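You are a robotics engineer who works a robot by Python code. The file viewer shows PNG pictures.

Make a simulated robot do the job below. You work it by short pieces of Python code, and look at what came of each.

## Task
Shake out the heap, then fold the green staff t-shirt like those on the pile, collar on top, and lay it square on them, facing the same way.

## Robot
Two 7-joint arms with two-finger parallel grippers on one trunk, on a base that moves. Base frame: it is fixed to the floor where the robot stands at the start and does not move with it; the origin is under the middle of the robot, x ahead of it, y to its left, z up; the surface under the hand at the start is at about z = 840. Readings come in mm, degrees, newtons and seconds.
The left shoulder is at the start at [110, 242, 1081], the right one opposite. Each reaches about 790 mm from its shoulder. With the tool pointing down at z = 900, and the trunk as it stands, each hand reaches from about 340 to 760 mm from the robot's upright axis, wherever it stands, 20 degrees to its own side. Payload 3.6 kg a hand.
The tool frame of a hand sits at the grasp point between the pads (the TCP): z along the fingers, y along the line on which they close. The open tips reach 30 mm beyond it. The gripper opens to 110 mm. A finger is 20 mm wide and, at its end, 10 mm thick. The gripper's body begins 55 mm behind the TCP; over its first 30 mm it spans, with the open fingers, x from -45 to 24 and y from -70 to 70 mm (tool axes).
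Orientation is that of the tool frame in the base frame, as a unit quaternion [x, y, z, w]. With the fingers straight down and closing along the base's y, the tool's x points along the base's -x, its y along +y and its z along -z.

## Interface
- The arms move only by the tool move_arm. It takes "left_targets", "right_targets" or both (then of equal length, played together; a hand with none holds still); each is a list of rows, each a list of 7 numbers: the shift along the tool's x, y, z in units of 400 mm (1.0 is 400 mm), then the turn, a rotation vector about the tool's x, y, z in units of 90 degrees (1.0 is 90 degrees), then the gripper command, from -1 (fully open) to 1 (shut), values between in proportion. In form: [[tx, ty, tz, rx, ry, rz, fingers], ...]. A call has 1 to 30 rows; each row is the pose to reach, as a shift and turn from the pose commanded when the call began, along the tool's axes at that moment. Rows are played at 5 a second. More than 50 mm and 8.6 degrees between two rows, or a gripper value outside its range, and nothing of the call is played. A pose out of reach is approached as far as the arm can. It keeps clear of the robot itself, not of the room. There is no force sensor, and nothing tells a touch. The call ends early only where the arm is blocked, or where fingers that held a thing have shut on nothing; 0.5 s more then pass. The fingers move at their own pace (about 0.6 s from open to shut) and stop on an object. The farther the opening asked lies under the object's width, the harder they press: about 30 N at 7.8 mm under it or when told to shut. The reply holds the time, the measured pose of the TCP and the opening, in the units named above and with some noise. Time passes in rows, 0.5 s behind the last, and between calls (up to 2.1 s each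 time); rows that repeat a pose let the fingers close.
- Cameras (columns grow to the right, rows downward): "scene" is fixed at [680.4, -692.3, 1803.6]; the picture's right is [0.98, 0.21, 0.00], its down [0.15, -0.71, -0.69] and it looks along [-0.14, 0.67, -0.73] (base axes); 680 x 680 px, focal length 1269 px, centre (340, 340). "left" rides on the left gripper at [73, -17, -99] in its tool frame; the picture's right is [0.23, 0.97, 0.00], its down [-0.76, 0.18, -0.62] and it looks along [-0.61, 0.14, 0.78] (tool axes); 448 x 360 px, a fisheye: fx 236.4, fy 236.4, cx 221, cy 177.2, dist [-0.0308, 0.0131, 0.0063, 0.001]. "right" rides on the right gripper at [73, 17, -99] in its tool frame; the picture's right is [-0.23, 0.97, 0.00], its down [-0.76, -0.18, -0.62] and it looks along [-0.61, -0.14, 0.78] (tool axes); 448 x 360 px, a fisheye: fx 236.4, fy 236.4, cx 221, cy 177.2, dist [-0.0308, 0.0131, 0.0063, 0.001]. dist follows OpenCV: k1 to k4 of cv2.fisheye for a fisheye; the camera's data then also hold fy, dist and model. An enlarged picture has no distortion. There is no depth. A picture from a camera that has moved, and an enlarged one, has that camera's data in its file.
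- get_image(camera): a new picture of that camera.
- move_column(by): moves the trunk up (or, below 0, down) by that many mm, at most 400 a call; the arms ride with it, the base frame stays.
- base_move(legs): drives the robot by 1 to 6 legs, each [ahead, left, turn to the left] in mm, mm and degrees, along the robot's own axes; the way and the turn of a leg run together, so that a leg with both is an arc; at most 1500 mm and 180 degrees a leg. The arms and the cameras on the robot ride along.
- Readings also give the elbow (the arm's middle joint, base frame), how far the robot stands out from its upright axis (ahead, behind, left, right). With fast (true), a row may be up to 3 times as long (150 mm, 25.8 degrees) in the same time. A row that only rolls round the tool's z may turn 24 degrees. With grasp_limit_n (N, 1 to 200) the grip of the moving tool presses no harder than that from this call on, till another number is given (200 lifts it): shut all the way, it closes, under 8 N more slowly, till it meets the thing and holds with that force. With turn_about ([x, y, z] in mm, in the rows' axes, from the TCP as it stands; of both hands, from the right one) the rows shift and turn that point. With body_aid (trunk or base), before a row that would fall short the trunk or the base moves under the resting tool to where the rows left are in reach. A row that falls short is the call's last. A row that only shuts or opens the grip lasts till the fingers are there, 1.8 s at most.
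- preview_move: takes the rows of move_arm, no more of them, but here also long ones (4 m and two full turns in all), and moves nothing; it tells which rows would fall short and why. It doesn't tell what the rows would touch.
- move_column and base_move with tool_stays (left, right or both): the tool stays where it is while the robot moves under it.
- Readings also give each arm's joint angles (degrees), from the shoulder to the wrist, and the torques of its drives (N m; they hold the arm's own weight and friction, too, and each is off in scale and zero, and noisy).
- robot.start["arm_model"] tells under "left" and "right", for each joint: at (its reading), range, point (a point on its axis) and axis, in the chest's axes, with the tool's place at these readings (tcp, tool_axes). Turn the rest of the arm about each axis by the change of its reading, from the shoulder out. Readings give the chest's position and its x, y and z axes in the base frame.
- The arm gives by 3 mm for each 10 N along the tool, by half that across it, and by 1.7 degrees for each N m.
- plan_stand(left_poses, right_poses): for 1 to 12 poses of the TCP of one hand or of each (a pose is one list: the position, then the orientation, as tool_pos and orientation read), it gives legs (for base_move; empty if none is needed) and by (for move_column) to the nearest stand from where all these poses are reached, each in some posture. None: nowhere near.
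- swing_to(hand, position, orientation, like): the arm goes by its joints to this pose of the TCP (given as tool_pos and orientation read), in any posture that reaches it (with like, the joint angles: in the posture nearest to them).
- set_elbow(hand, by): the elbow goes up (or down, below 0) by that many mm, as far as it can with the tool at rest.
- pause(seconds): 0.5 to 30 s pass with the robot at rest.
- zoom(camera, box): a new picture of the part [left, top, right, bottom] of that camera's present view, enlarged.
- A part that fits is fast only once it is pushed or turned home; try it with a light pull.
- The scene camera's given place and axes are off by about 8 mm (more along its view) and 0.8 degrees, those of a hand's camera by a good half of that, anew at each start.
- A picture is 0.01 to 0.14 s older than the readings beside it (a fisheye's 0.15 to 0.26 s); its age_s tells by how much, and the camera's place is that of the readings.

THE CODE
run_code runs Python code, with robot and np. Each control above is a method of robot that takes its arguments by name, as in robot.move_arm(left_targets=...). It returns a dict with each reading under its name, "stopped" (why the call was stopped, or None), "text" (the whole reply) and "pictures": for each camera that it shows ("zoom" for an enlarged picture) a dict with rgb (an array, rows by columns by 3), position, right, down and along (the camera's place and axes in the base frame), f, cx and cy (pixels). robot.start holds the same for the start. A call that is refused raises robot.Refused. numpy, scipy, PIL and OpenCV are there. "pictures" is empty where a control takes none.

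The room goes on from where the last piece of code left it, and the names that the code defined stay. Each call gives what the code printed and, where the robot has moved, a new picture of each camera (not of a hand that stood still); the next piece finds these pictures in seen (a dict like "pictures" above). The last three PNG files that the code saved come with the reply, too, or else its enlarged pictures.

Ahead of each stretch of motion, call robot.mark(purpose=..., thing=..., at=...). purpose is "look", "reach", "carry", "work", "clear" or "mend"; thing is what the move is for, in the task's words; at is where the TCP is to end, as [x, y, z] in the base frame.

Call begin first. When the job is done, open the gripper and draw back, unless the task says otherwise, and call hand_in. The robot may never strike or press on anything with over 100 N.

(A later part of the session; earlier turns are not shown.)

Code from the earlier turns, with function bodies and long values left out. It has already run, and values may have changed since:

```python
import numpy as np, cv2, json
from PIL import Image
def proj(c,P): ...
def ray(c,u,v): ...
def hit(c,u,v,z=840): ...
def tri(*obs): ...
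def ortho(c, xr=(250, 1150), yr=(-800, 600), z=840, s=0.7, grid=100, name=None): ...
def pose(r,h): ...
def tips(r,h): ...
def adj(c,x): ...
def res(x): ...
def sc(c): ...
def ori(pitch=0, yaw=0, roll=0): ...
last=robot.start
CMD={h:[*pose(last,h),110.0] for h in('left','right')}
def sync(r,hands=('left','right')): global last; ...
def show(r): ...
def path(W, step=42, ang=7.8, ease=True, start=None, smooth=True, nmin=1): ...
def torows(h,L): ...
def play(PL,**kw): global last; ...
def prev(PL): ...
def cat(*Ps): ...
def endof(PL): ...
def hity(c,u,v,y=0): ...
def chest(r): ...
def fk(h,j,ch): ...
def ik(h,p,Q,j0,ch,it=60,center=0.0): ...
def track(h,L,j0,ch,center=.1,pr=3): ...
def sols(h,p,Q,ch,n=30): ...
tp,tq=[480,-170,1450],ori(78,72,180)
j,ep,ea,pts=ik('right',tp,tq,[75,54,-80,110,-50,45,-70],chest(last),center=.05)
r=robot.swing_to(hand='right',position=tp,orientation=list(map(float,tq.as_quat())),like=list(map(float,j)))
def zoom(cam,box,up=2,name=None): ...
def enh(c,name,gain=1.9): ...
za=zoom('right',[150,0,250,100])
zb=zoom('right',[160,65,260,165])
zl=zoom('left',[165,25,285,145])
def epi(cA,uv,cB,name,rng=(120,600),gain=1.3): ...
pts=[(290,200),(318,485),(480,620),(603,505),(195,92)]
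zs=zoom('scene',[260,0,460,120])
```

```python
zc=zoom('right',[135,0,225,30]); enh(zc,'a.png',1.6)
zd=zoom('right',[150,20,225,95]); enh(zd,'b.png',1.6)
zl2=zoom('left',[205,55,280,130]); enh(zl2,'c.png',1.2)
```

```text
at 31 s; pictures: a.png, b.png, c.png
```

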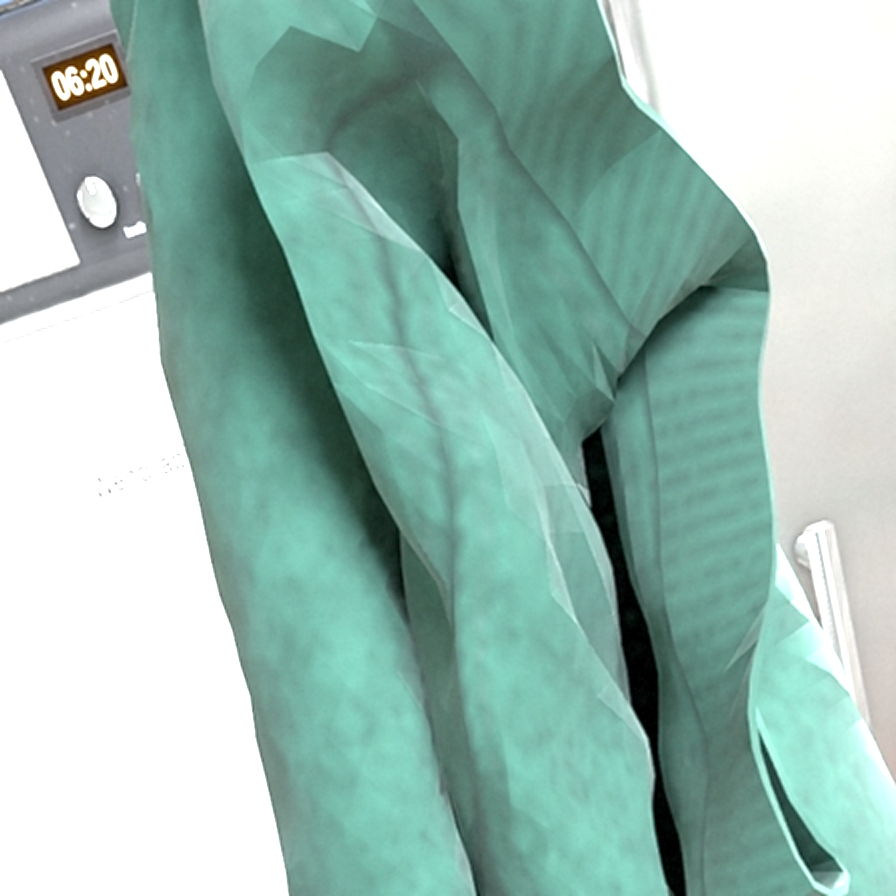

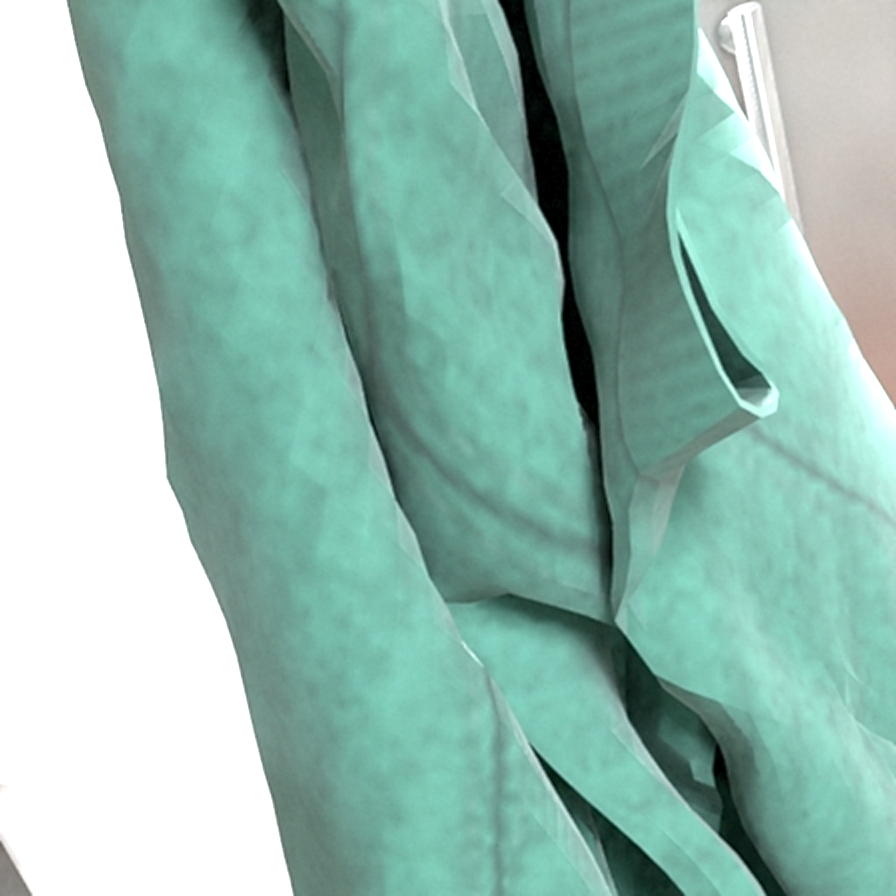

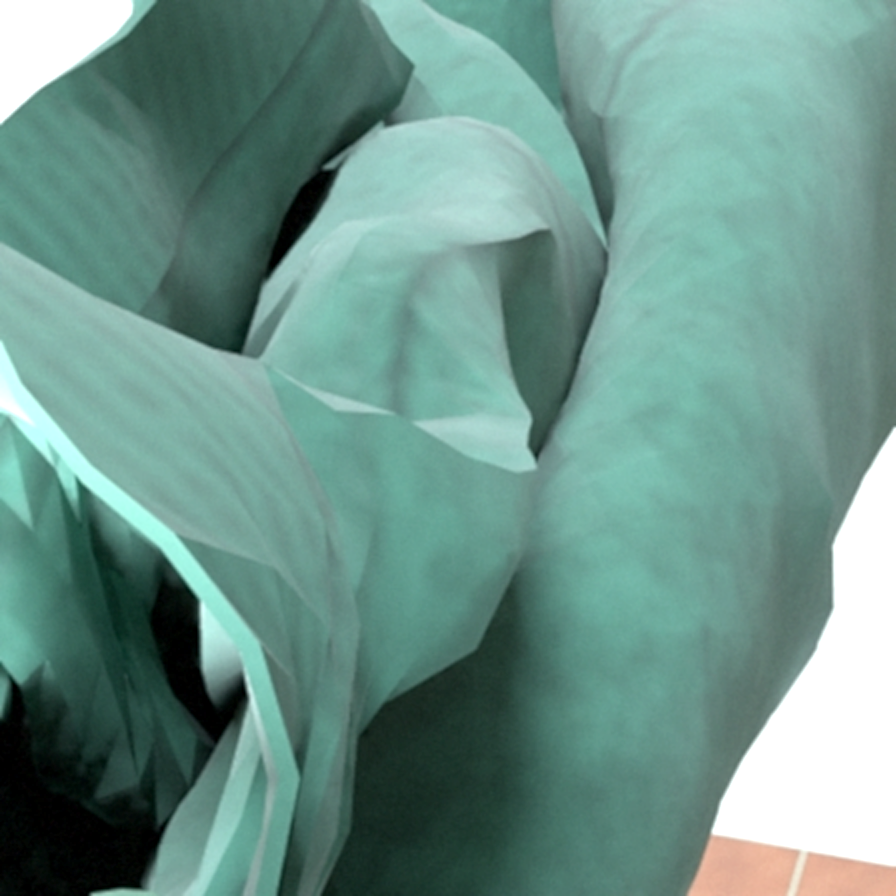

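```python
for uv in((308,430),(385,435),(462,440)):
    print([np.round(za['position']+t*ray(za,*uv),1) for t in (320,335,350)])
qg=ori(88,82,180); dz=qg.apply([0,0,1])
Sg=za['position']+328*ray(za,385,425); print(Sg,dz)
robot.mark(purpose='reach',thing='green staff t-shirt, end of the shoulder seam',at=list(map(float,np.round(Sg))))
PL=path({'right':[(Sg-dz*70,qg,30)]},step=35); prev(PL)
r=play(PL); show(r)
za=zoom('right',[150,20,310,180]); 
def marks(c,name,h='right',extra=(),gain=1.5,adv=(0,40,70)):
    im=np.clip(255*(c['rgb']/255.)**.85*gain,0,255).astype(np.uint8).copy(); p,Q=pose(last,h); g=last[h+'_finger_gap']/2
    for a,col in zip(adv,((255,0,0),(0,0,255),(255,0,255))):
        for s_ in(-1,1):
            U=proj(c,[p+Q.apply([x,s_*(g+t),30+a]) for x,t in((-10,0),(10,0),(10,10),(-10,10))]).astype(np.int32)
            cv2.polylines(im,[U],True,col,1)
    for P in extra:
        u,v=proj(c,P); cv2.circle(im,(int(u),int(v)),4,(255,128,0),-1)
    Image.fromarray(im).save(name)
marks(za,'a.png',extra=[Sg])
zl=zoom('left',[165,0,305,140]); marks(zl,'b.png',extra=[Sg],gain=1.2)
```

```text
[array([ 507.9,   57.4, 1466.2]), array([ 509.6,   71.9, 1462.6]), array([ 511.3,   86.3, 1459. ])]
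[array([ 521.2,   54.4, 1461.6]), array([ 523.5,   68.7, 1457.8]), array([ 525.8,   83. , 1454. ])]
[array([ 534.6,   50.7, 1457.2]), array([ 537.5,   64.9, 1453.2]), array([ 540.4,   79. , 1449.2])]
[ 523.02735399   62.31478512 1461.07807401] [ 0.13908832  0.98966482 -0.0348995 ]
6 rows: every row is in reach
t 32.8 stopped: None base [-0.5, 0.5, 0.1] chest [3.1, -0.6, 1485.9] trunk [-599.0, 164.0] out [570.0, 270.0, 310.0, 480.0]
  left [ 519.5   89.1 1615.6] z [ 0.17  0.   -0.99] y [-0.97  0.18 -0.17] gap 2.8 j [128.5, 4.5, -100.7, 41.6, 164.6, -133.6, 167.2] el [272.1, 236.9, 1675.2]
  right [ 512.9   -7.6 1464.2] z [ 0.14  0.99 -0.03] y [ 0.99 -0.14  0.  ] gap 30.0 j [74.0, 34.9, -68.5, 89.9, -45.1, 38.9, -75.9] el [285.9, -398.1, 1419.9]
at 33 s; pictures: scene, right, a.png, b.png
```

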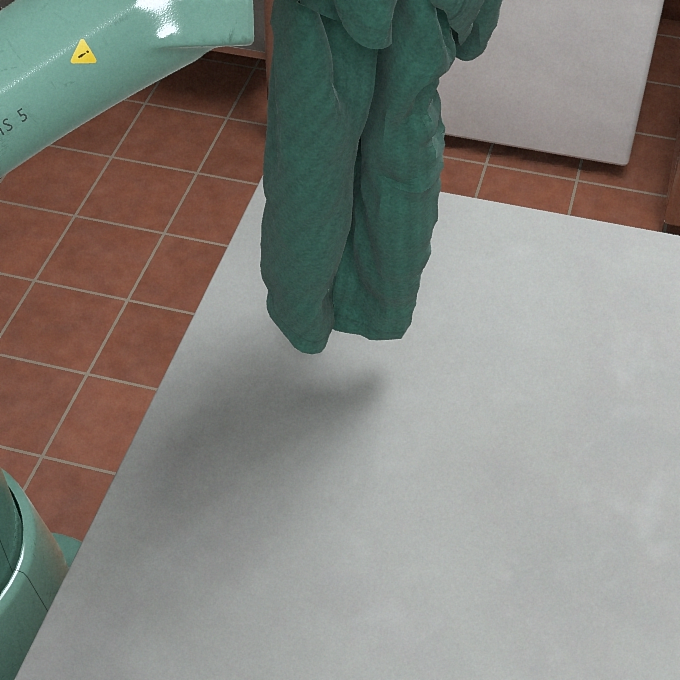

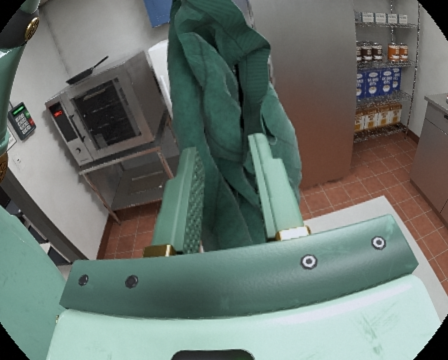

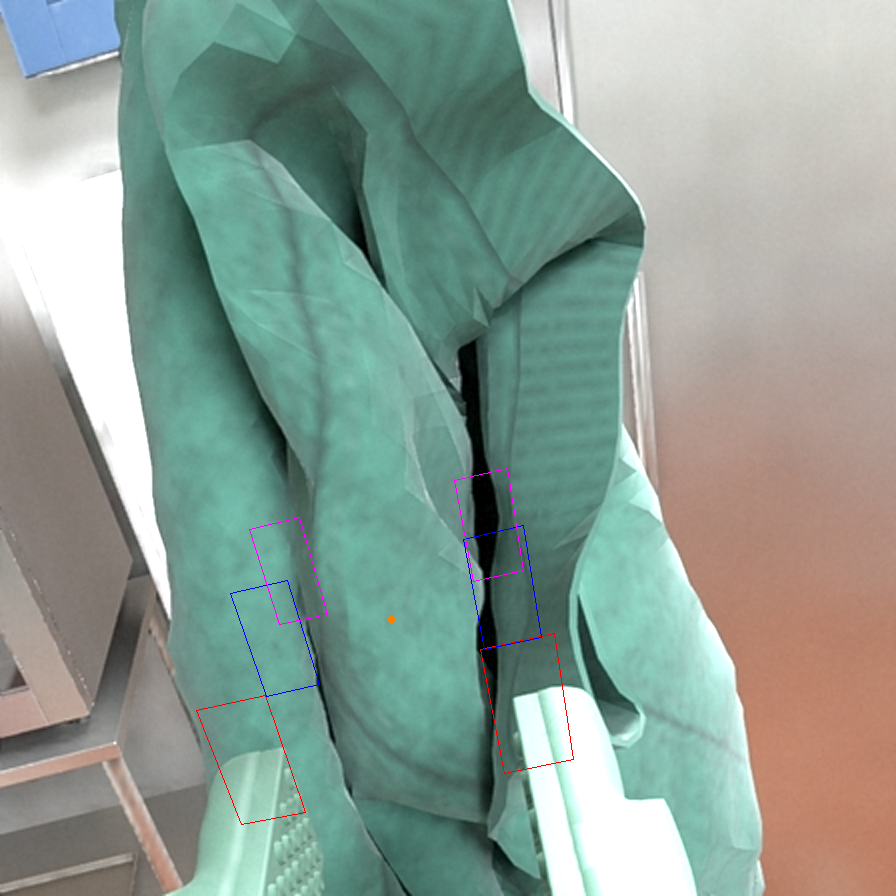

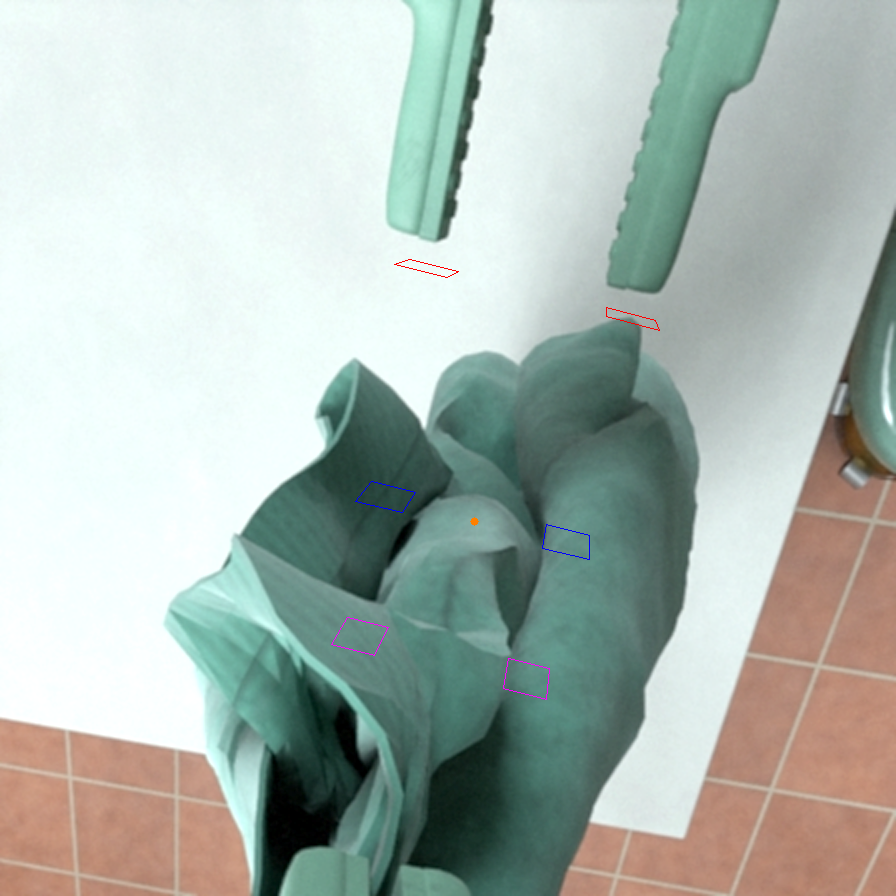

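```python
dy=qg.apply([0,1,0]); Sg2=Sg-dy*3+dz*4
PL=path({'right':[(Sg-dy*3-dz*40,qg,27),(Sg2,qg,27)]},step=20)
r=play(PL); show(r)
za=zoom('right',[150,60,310,220]); enh(za,'a.png',1.5)
zl=zoom('left',[165,0,305,140]); enh(zl,'b.png',1.2)
```

```text
t 34.8 stopped: None base [-0.5, 0.5, 0.1] chest [3.2, -0.4, 1485.9] trunk [-599.0, 164.0] out [570.0, 270.0, 310.0, 420.0]
  left [ 519.7   89.4 1615.6] z [ 0.17  0.   -0.99] y [-0.97  0.18 -0.17] gap 2.8 j [128.5, 4.5, -100.7, 41.6, 164.6, -133.7, 167.2] el [272.1, 236.9, 1675.2]
  right [ 519.5   65.9 1461. ] z [ 0.14  0.99 -0.03] y [ 0.99 -0.14  0.  ] gap 26.9 j [76.1, 24.0, -71.7, 84.0, -47.4, 32.7, -71.9] el [312.1, -343.1, 1422.0]
at 35 s; pictures: scene, right, a.png, b.png
```

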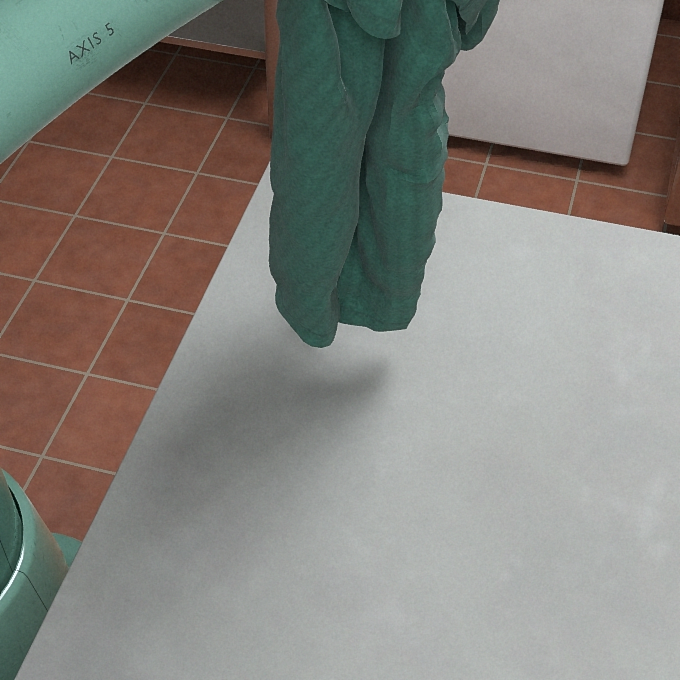

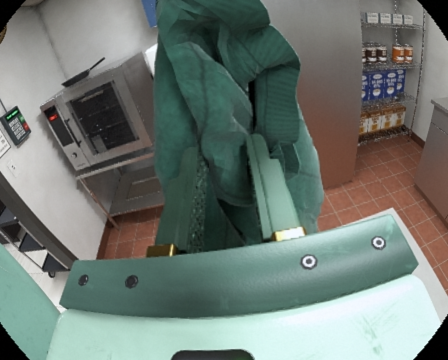

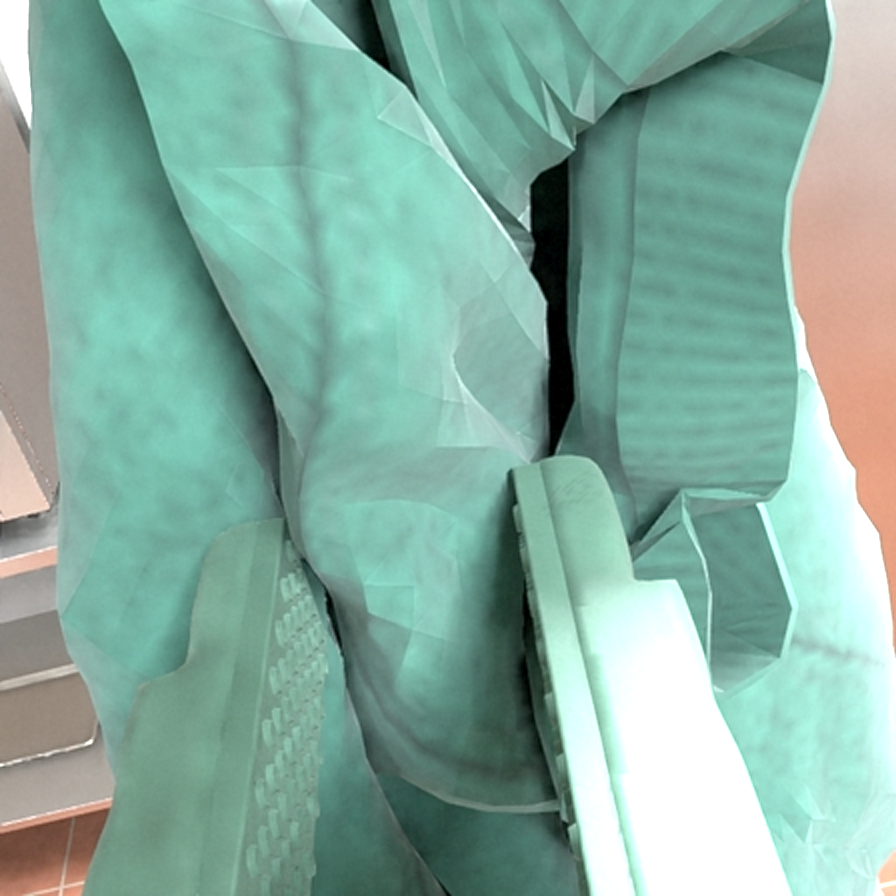

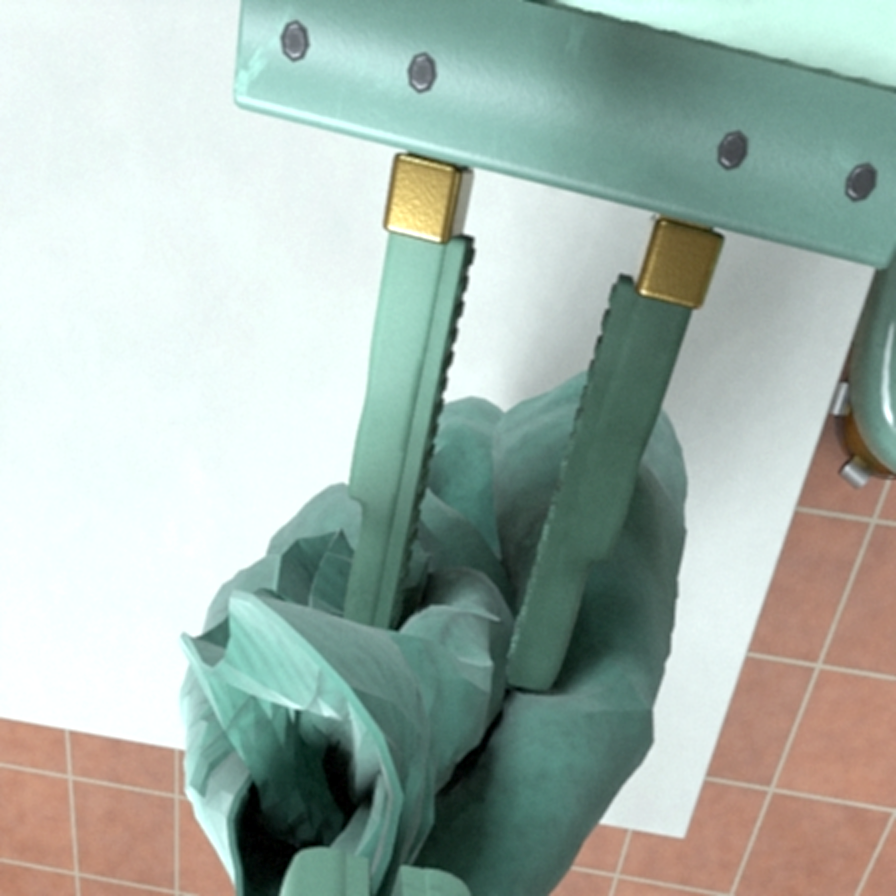

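```python
Sg3=Sg2+dz*6
r=play({'right':[(Sg3,qg,27),(Sg3,qg,12),(Sg3,qg,0),(Sg3,qg,0)]}); show(r)
za=zoom('right',[150,60,310,220]); enh(za,'a.png',1.5)
zl=zoom('left',[165,0,305,140]); enh(zl,'b.png',1.2)
```

```text
t 43.3 stopped: None base [-0.5, 0.5, 0.1] chest [3.3, -0.1, 1485.9] trunk [-599.0, 164.0] out [570.0, 270.0, 310.0, 410.0]
  left [ 519.8   89.8 1615.5] z [ 0.17  0.   -0.99] y [-0.97  0.18 -0.17] gap 2.8 j [128.5, 4.5, -100.7, 41.6, 164.6, -133.7, 167.2] el [272.1, 236.9, 1675.2]
  right [ 520.5   71.8 1461.4] z [ 0.14  0.99 -0.03] y [ 0.99 -0.14 -0.  ] gap 2.5 j [76.3, 23.1, -71.9, 83.3, -47.5, 32.4, -71.5] el [314.0, -338.8, 1423.0]
at 43 s; pictures: scene, right, a.png, b.png
```

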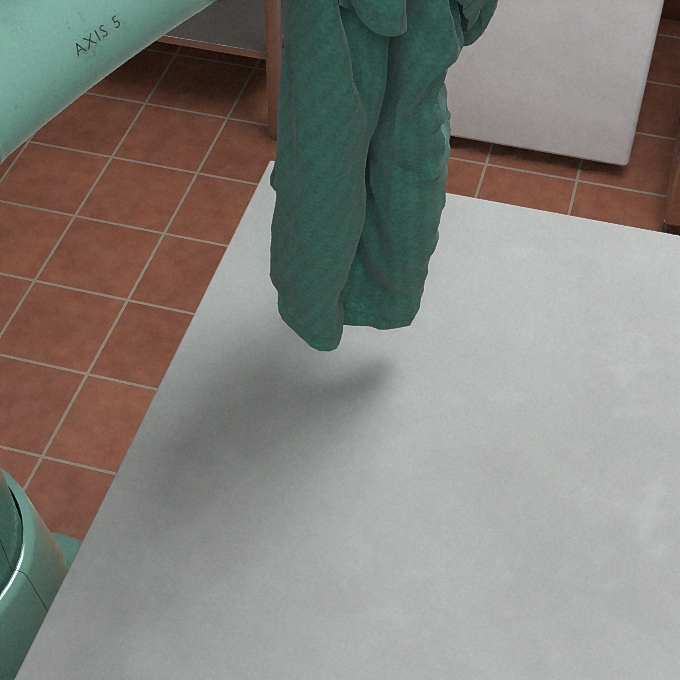

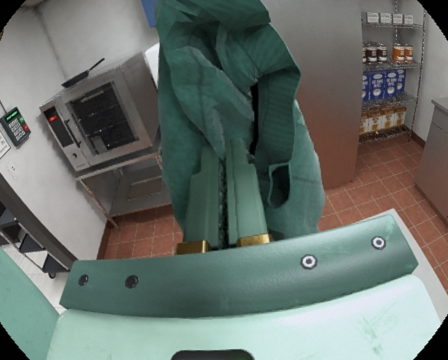

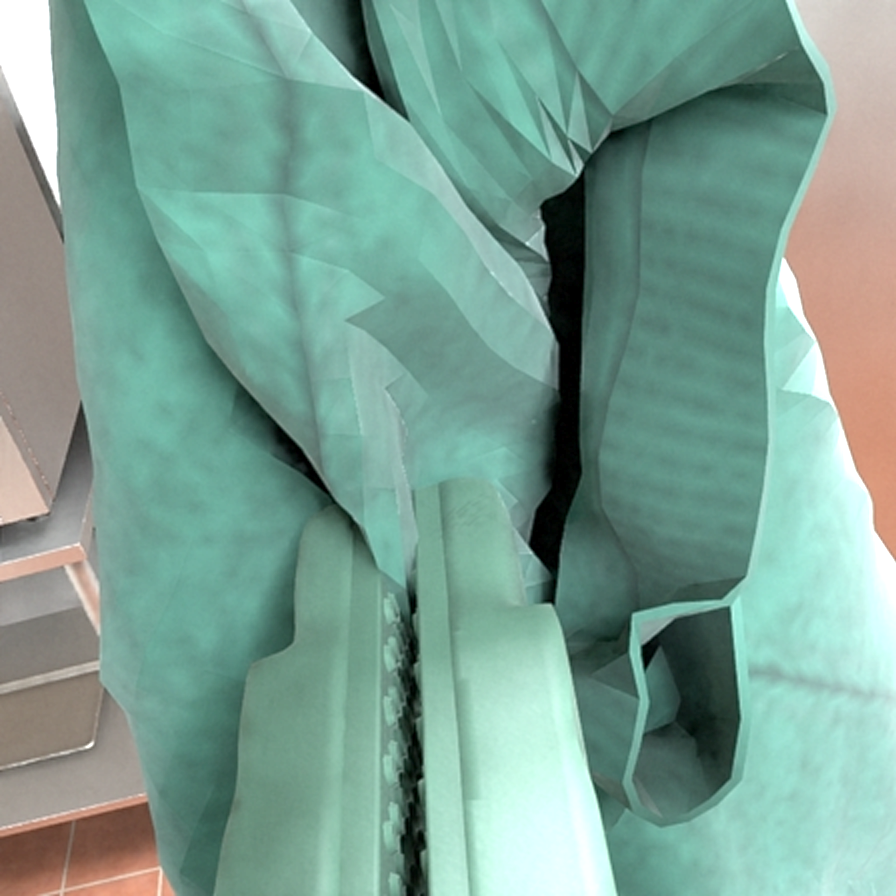

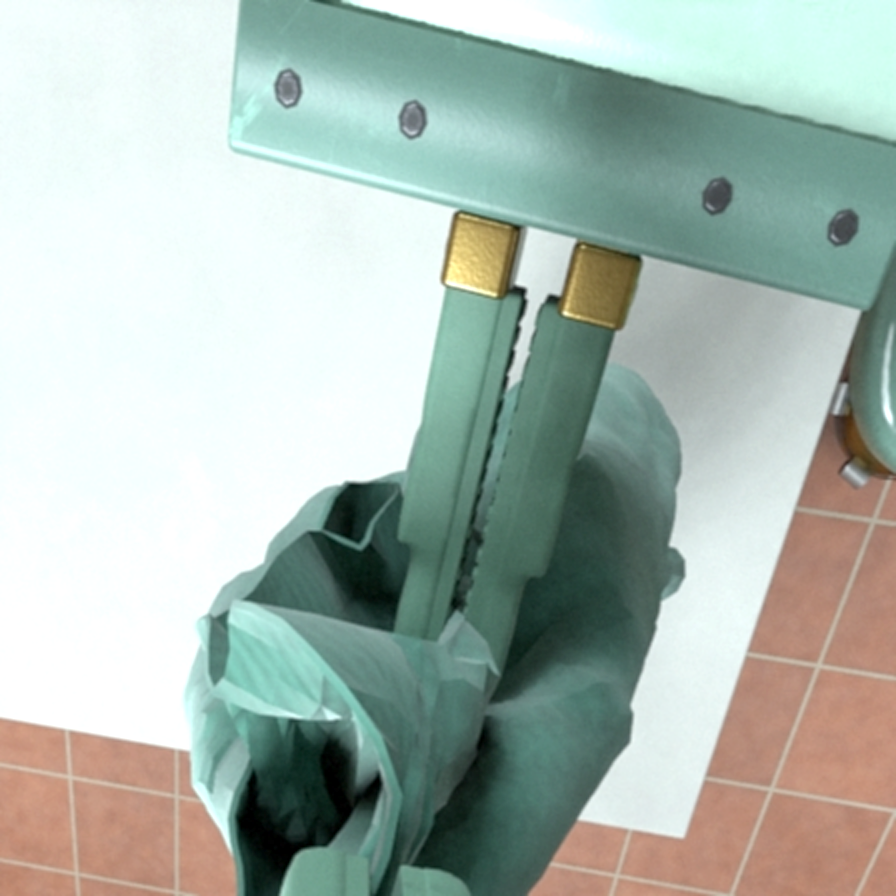

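```python
ql=CMD['left'][1]
W={'right':[([505,25,1550],ori(80,80,225),0),([505,-15,1710],ori(68,78,270),0)],
   'left':[([560,135,1590],ori(15,0,-72),0),([520,270,1540],ori(15,0,-50),80)]}
PL=path(W,step=35)
# open the left hand as soon as the collar is aside
n1=next(i for i,(p,q,g) in enumerate(PL['left']) if g>0.01)
PL['left']=[(p,q,0 if i<n1-1 else 60) for i,(p,q,g) in enumerate(PL['left'])]
for a,b in zip(PL['left'],PL['right']): print(np.round(a[0]),a[2],np.round(b[0]),round(np.linalg.norm(a[0]+a[1].apply([0,0,20])-b[0]-b[1].apply([0,0,20]))))
prev(PL); track('right',PL['right'],last['right_joint angles'],chest(last));
print(ori(68,78,270).apply([1,0,0]))
```

```text
[ 526.   90. 1613.] 0 [ 519.   68. 1466.] 129
[ 537.   94. 1610.] 0 [ 515.   60. 1478.] 118
[ 546.  100. 1607.] 0 [ 512.   51. 1491.] 108
[ 553.  109. 1602.] 0 [ 509.   43. 1507.] 102
[ 558.  119. 1598.] 0 [ 506.   36. 1524.] 101
[ 560.  130. 1592.] 60 [ 505.   28. 1542.] 106
[ 560.  142. 1587.] 60 [ 505.   21. 1561.] 117
[ 557.  158. 1580.] 60 [ 505.   14. 1584.] 138
[ 553.  178. 1572.] 60 [ 505.    7. 1608.] 168
[ 546.  201. 1564.] 60 [ 505.    0. 1635.] 205
[ 538.  227. 1555.] 60 [ 505.   -6. 1664.] 249
[ 526.  255. 1545.] 60 [ 505.  -12. 1694.] 298
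[ 520.  270. 1540.] 60 [ 505.  -15. 1710.] 323
13 rows: every row is in reach
0 [ 519.   68. 1466.] [ 78.  24. -73.  84. -47.  32. -66.] 0.0 0.0 el [ 314. -344. 1430.]
3 [ 509.   43. 1507.] [ 90.  30. -82.  90. -42.  29. -36.] 0.0 0.0 el [ 307. -374. 1490.]
6 [ 505.   21. 1561.] [104.  33. -89.  89. -38.  34.  -9.] 0.0 0.0 el [ 293. -386. 1552.]
9 [ 505.    0. 1635.] [118.  31. -95.  82. -38.  46.  17.] 0.0 0.0 el [ 273. -379. 1615.]
12 [ 505.  -15. 1710.] [126.  25. -94.  65. -44.  66.  34.] 0.0 0.0 el [ 263. -349. 1656.]
[ 9.78147601e-01 -2.07911691e-01  1.52655666e-16]
at 43 s; pictures: scene
```

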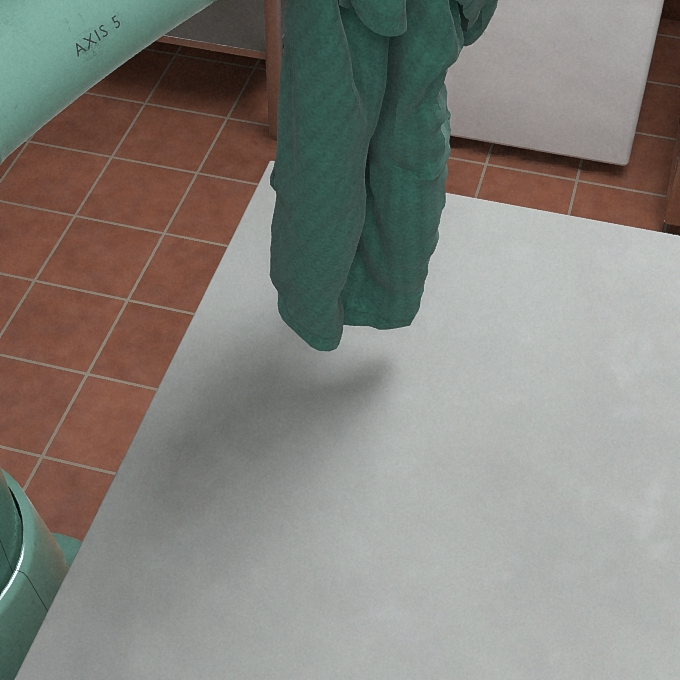

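```python
PL['left'][4]=(PL['left'][4][0],PL['left'][4][1],40)
robot.mark(purpose='work',thing='green staff t-shirt, hang it from the shoulder',at=[505,-15,1710])
r=play(PL); show(r)
```

```text
t 46.6 stopped: None base [-0.5, 0.5, 0.1] chest [3.6, -0.5, 1485.9] trunk [-599.0, 164.0] out [580.0, 270.0, 480.0, 420.0]
  left [ 519.3  269.7 1541.6] z [ 0.26  0.   -0.97] y [-0.74  0.64 -0.2 ] gap 60.2 j [120.0, 39.8, -92.3, 76.4, 142.5, -123.7, 130.4] el [248.1, 419.0, 1613.0]
  right [ 504.7  -17.  1710.6] z [ 0.19  0.91 -0.37] y [-0.07 -0.36 -0.93] gap 2.5 j [133.0, 24.5, -107.2, 65.7, -28.1, 62.8, 26.9] el [246.0, -345.9, 1679.9]
at 47 s; pictures: scene, right, left
```

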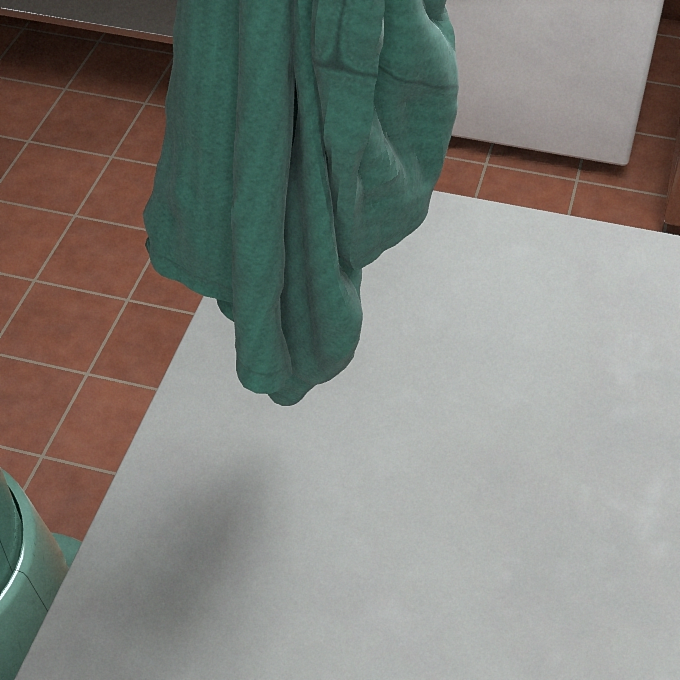

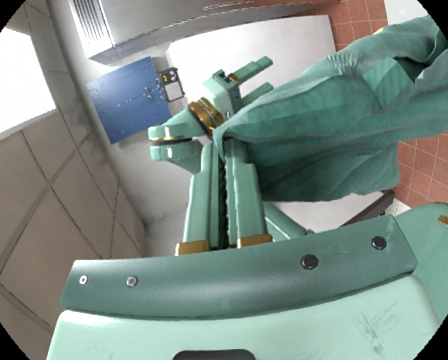

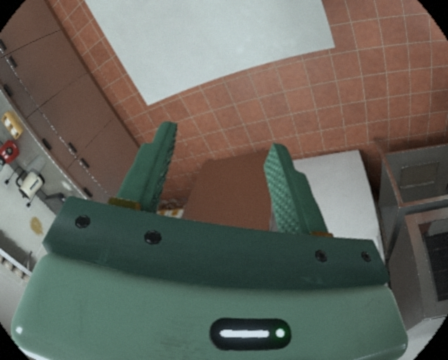

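```python
zs=zoom('scene',[110,120,330,420]); enh(zs,'a.png',1.4)
zs2=zoom('scene',[115,190,235,310]); enh(zs2,'b.png',1.6)
s=sc(seen['scene'])
for y in(-50,0,50): print(hity(s,150,255,y),hity(s,288,403,y))
```

```text
[ 391.58463716  -50.         1134.94751644] [493.90906222 -50.         985.3696949 ]
[ 369.32038512    0.         1083.42852139] [479.5661902    0.         922.27122833]
[ 347.05613308   50.         1031.90952635] [465.22331818  50.         859.17276175]
at 49 s; pictures: a.png, b.png
```

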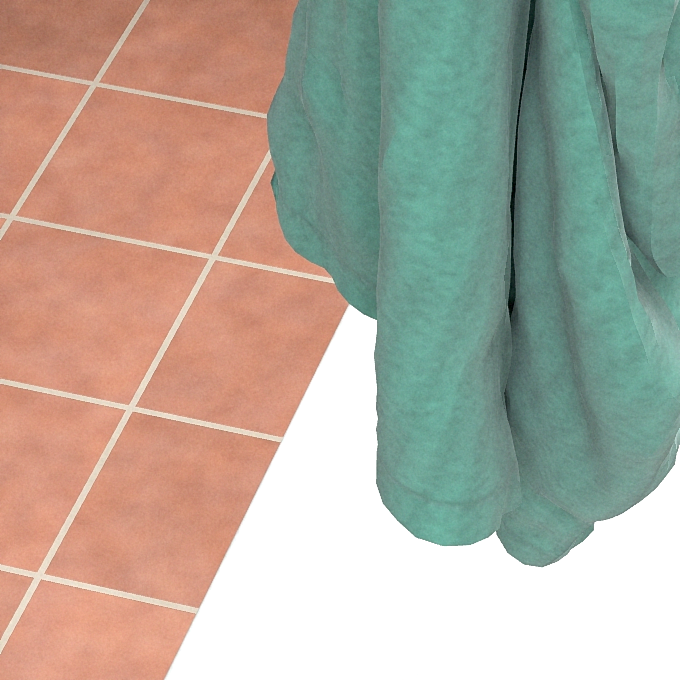

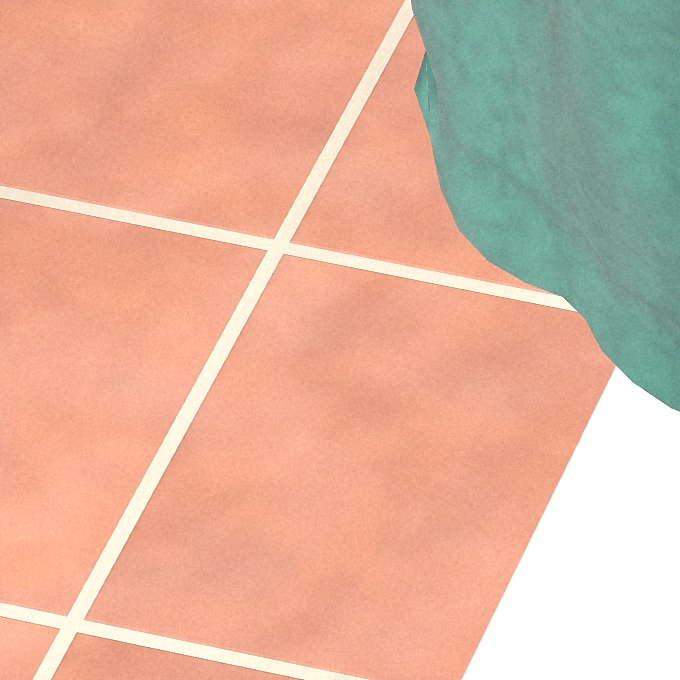

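```python
ch=chest(last)
for roll in(0,180):
    print('approach',roll); sols('left',[370,170,1130],ori(55,-50,roll),ch,n=16)
for roll in(90,270):
    print('hold',roll); sols('left',[600,400,1450],ori(65,-20,roll),ch,n=16)
```

```text
approach 0
   [ 28.  63. -69. 120.  33. -22.  30.] el [ 110.  507. 1343.]
   [  83.   56. -137.  120.  132.   28.  -74.] el [ 210.  488. 1441.]
   [  26.   63.  -67.  120. -156.   23. -164.] el [ 107.  506. 1340.]
   [  -8.  -12.   18.  120.   75. -104.  -32.] el [   6.  187. 1178.]
   [ -12.    8.    4.  120. -153.   83.  106.] el [ -13.  289. 1178.]
   [-11.  26.  -8. 120.  72. -65. -19.] el [  -4.  376. 1204.]
approach 180
   [ -12.   19.   -3.  120. -147.   72.  -62.] el [ -11.  341. 1191.]
   [  64.   63. -112.  120.  156.   20.   77.] el [ 168.  506. 1402.]
   [  50.   64.  -95.  120.    6.  -19. -118.] el [ 144.  510. 1378.]
   [  31.   63.  -73.  120.   30.  -21. -146.] el [ 114.  507. 1348.]
   [  77.   59. -128.  120.  -28.  -24.  -71.] el [ 194.  497. 1426.]
hold 90
   [-56. 114.  53.  88. -76.  23.  76.] el [ 155.  517. 1552.]
   [ 123.   66. -127.   88.  -76.   23.   76.] el [ 155.  518. 1551.]
   [ 60.   4.  38.  88. 158. 122.   2.] el [ 301.  282. 1347.]
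   [133.   3. 141.  88. -49. -71. 172.] el [ 268.  276. 1678.]
   [ 69.  66. -53.  88.  96. -49. -80.] el [ 166.  518. 1450.]
   [ 54.  57. -27.  88.  91. -63. -79.] el [ 182.  497. 1401.]
   [  83.  -13.   72.   88.   28. -124. -124.] el [ 332.  200. 1456.]
   [  48.   44.   -6.   88. -141.   81.   54.] el [ 210.  454. 1352.]
   [-37. 128.  17.  88.  13.  11.  10.] el [ 166.  482. 1627.]
   [ 87. -14.  77.  88. 118. 122. -33.] el [ 333.  196. 1472.]
hold 270
   [  56.   60.  -32.   88. -120.   60. -111.] el [ 178.  503. 1411.]
   [ 96.  70. -89.  88. 103. -36.  97.] el [ 158.  524. 1499.]
   [ 71.  -7.  56.  88. 135. 127. 162.] el [ 324.  227. 1400.]
   [  68.   -4.   50.   88.   51. -127.   77.] el [ 318.  241. 1382.]
   [ 124.   66. -127.   88.  -75.   23. -104.] el [ 155.  517. 1552.]
   [ 113.  -11.  112.   88.  -17. -100.   17.] el [ 314.  206. 1596.]
   [ -37.  128.   18.   88.   12.   11. -169.] el [ 166.  483. 1626.]
   [  57.    7.   33.   89.  164.  120. -172.] el [ 294.  297. 1339.]
   [ 54.  58. -28.  88.  91. -63. 101.] el [ 181.  499. 1403.]
at 49 s; pictures: none, as the robot has not moved
```

```python
PL=path({'left':[([450,260,1300],ori(35,-52,0),50),([370,190,1110],ori(50,-55,0),50)]},step=46)
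prev(PL); track('left',PL['left'],last['left_joint angles'],chest(last));
```

```text
19 rows: every row is in reach
0 [ 520.  270. 1538.] [ 120.   41.  -93.   78.  141. -121.  125.] 0.0 0.0 el [ 246.  422. 1611.]
3 [ 514.  269. 1511.] [ 113.   48.  -86.   89.  131. -112.  103.] 0.0 0.0 el [ 235.  453. 1578.]
6 [ 500.  268. 1461.] [ 102.   56.  -79.  101.  122. -100.   78.] 0.0 0.0 el [ 216.  484. 1531.]
9 [ 480.  265. 1394.] [ 87.  63. -73. 110. 114. -86.  49.] 0.0 0.0 el [ 187.  508. 1486.]
12 [ 456.  261. 1318.] [ 72.  69. -70. 114. 108. -71.  17.] 0.0 0.0 el [ 159.  521. 1452.]
15 [ 412.  231. 1207.] [ 51.  71. -73. 119.  87. -42.   2.] 0.0 0.0 el [ 128.  527. 1412.]
18 [ 370.  190. 1110.] [ 33.  64. -74. 115.  58. -21.   5.] 0.0 0.0 el [ 117.  510. 1354.]
at 51 s; pictures: scene
```

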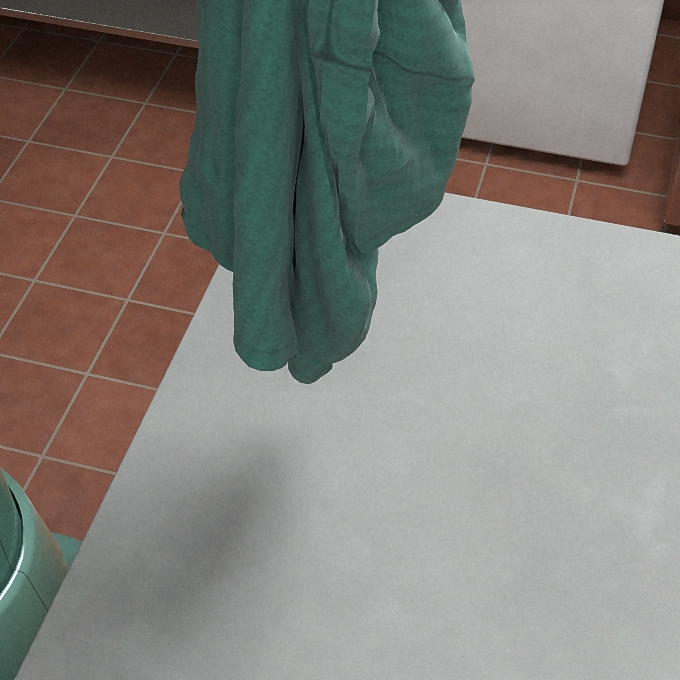

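```python
robot.mark(purpose='reach',thing='green staff t-shirt, hem corner',at=[420,40,1070])
r=play(PL); show(r)
zl=zoom('left',[110,10,330,230]); Image.fromarray(np.clip(zl['rgb'][::-1,::-1]*1.3,0,255).astype(np.uint8)).save('a.png')
zs=zoom('scene',[130,120,330,320]); enh(zs,'b.png',1.4)
```

```text
t 55.6 stopped: None base [-0.5, 0.5, 0.1] chest [3.3, 0.3, 1485.7] trunk [-599.0, 164.0] out [580.0, 270.0, 580.0, 420.0]
  left [ 366.8  190.7 1112.4] z [ 0.44 -0.62 -0.65] y [0.82 0.57 0.  ] gap 51.0 j [27.2, 63.8, -66.5, 116.2, 60.5, -24.9, 2.1] el [106.0, 509.9, 1347.1]
  right [ 503.9  -16.  1710.5] z [ 0.19  0.91 -0.37] y [-0.07 -0.37 -0.93] gap 2.5 j [133.0, 24.5, -107.2, 65.7, -28.1, 62.7, 26.9] el [245.9, -346.0, 1679.0]
at 56 s; pictures: scene, left, a.png, b.png
```

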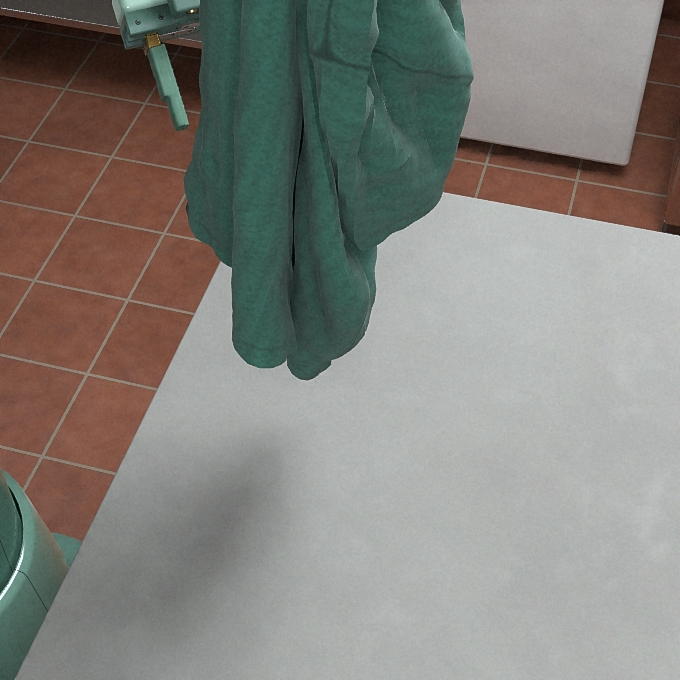

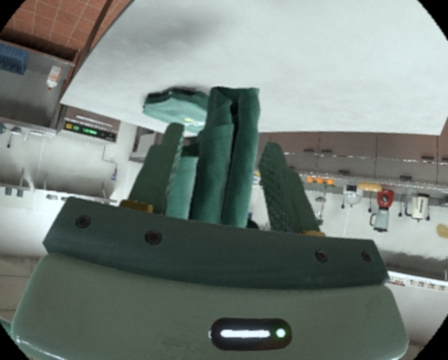

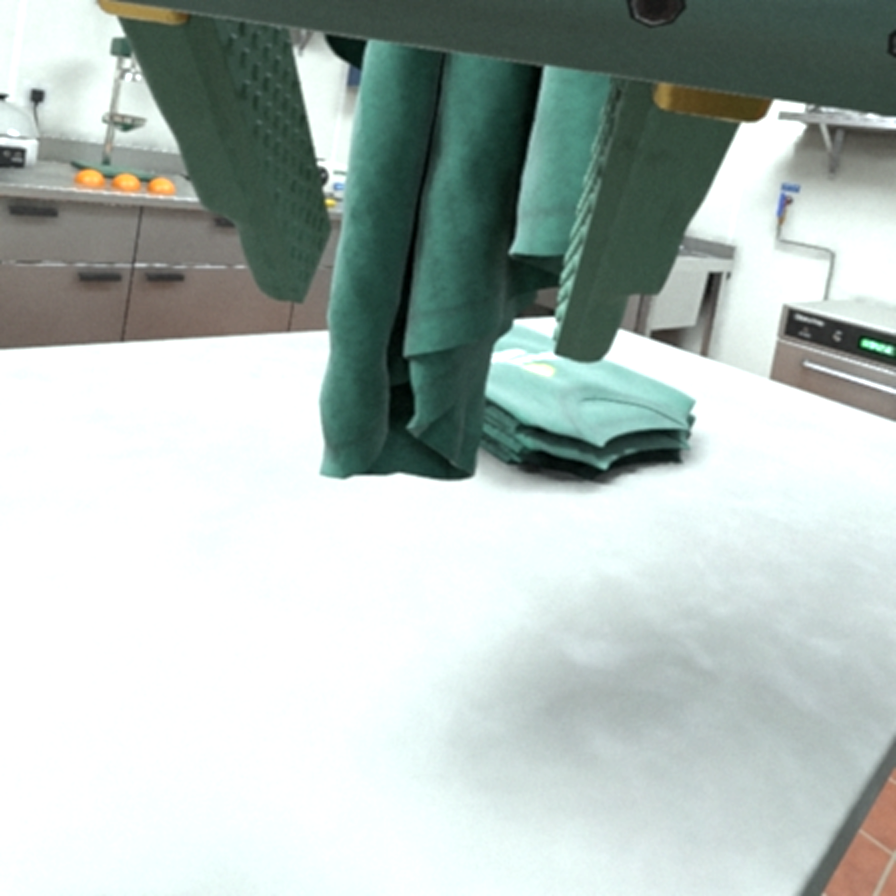

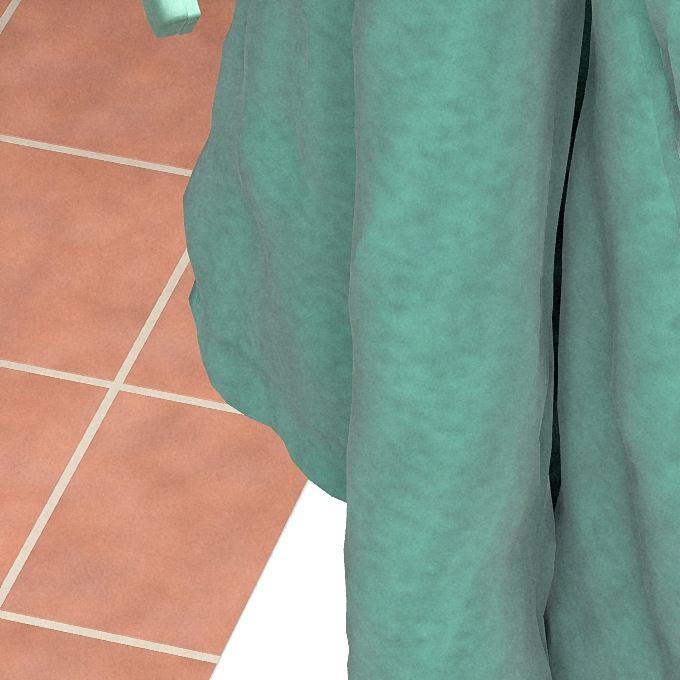

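```python
def flip(c):
    c=dict(c); H,Wd=c['rgb'].shape[:2]; c['rgb']=c['rgb'][::-1,::-1].copy(); c['right']=-c['right']; c['down']=-c['down']; c['cx']=Wd-1-c['cx']; c['cy']=H-1-c['cy']; return c
zl=flip(zoom('left',[155,135,245,225])); enh(zl,'a.png',1.5)
zl2=flip(zoom('left',[175,80,270,175])); enh(zl2,'b.png',1.7)
s=sc(seen['scene'])
epi(s,[(186,208),(188,235),(232,268),(260,366),(308,379)],flip(zoom('left',[110,50,310,250])),'c.png',rng=(900,1250))
```

```text
at 56 s; pictures: a.png, b.png, c.png
```

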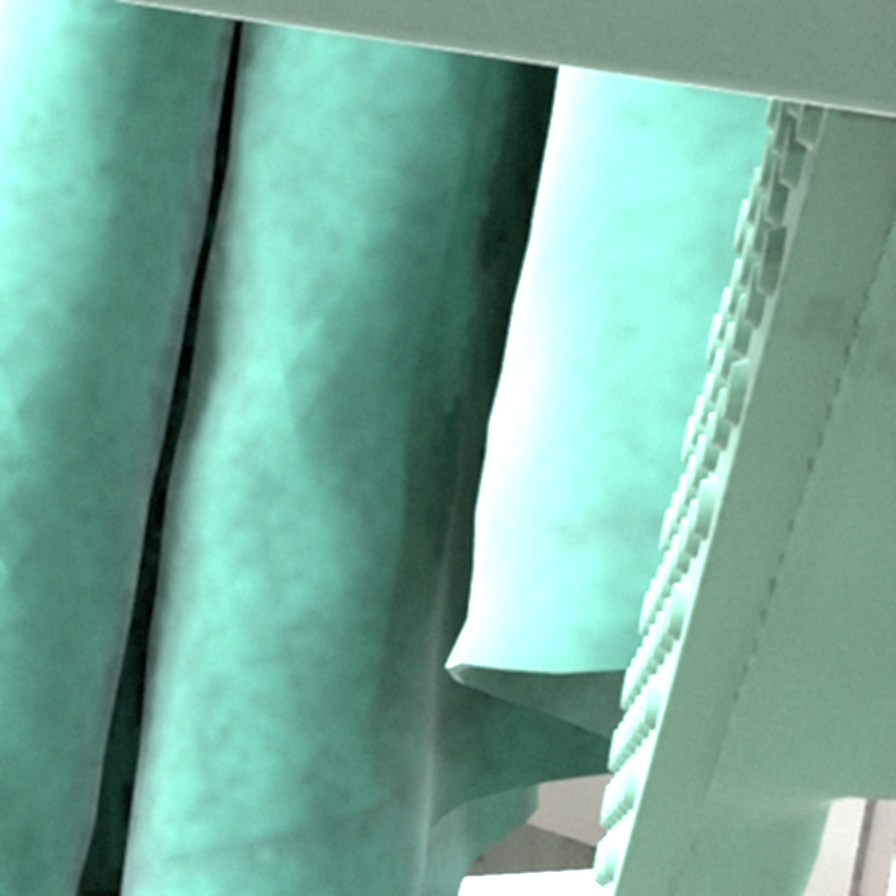

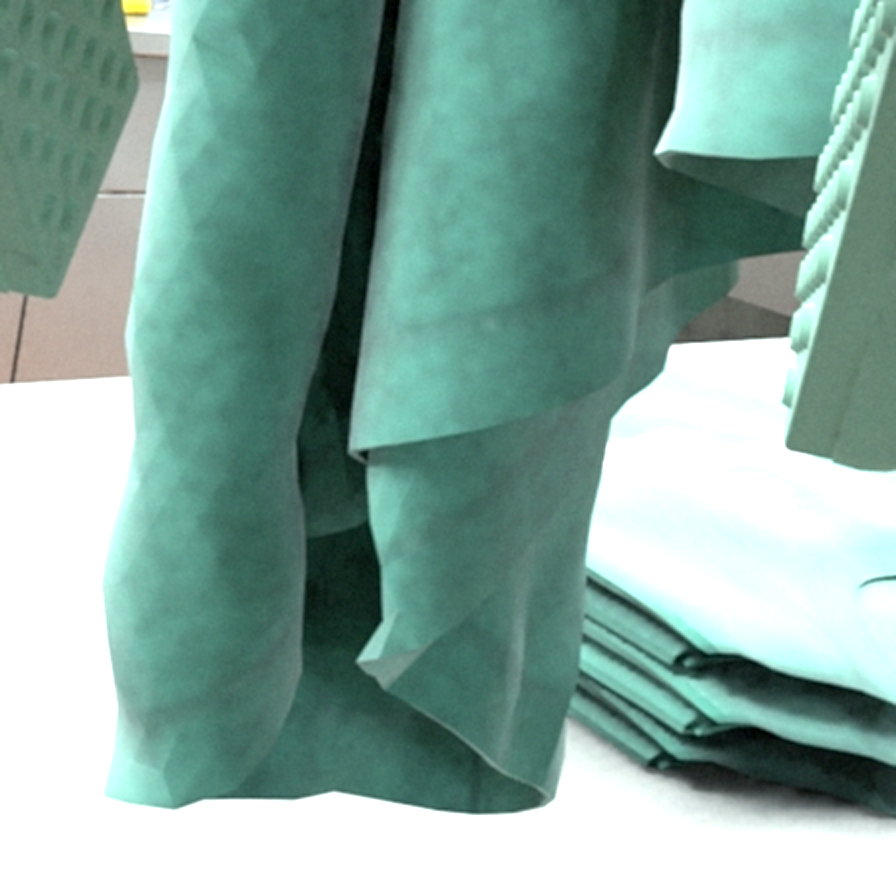

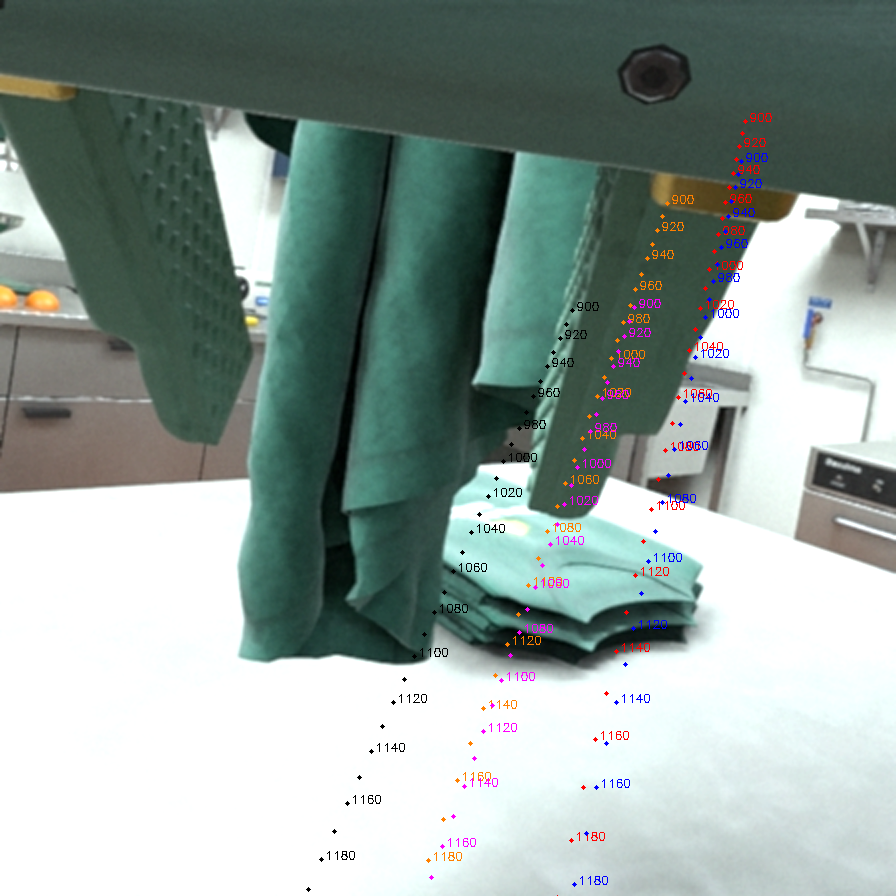

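```python
def con(c,name,sig=25,k=5,blur=1.5):
    g=c['rgb'][...,1].astype(np.float32); g=cv2.GaussianBlur(g,(0,0),blur); m=cv2.GaussianBlur(g,(0,0),sig)
    im=np.clip(128+k*128*(g-m)/(m+5),0,255).astype(np.uint8)
    if name: Image.fromarray(im).save(name)
    return im
zs=zoom('scene',[150,150,270,280]); a=con(zs,None,k=6)
zs2=zoom('scene',[150,0,310,160]); b=con(zs2,None,k=6)
Image.fromarray(np.hstack([a,b])).save('a.png')
con(zl,'b.png',k=6);
```

```text
at 56 s; pictures: a.png, b.png
```

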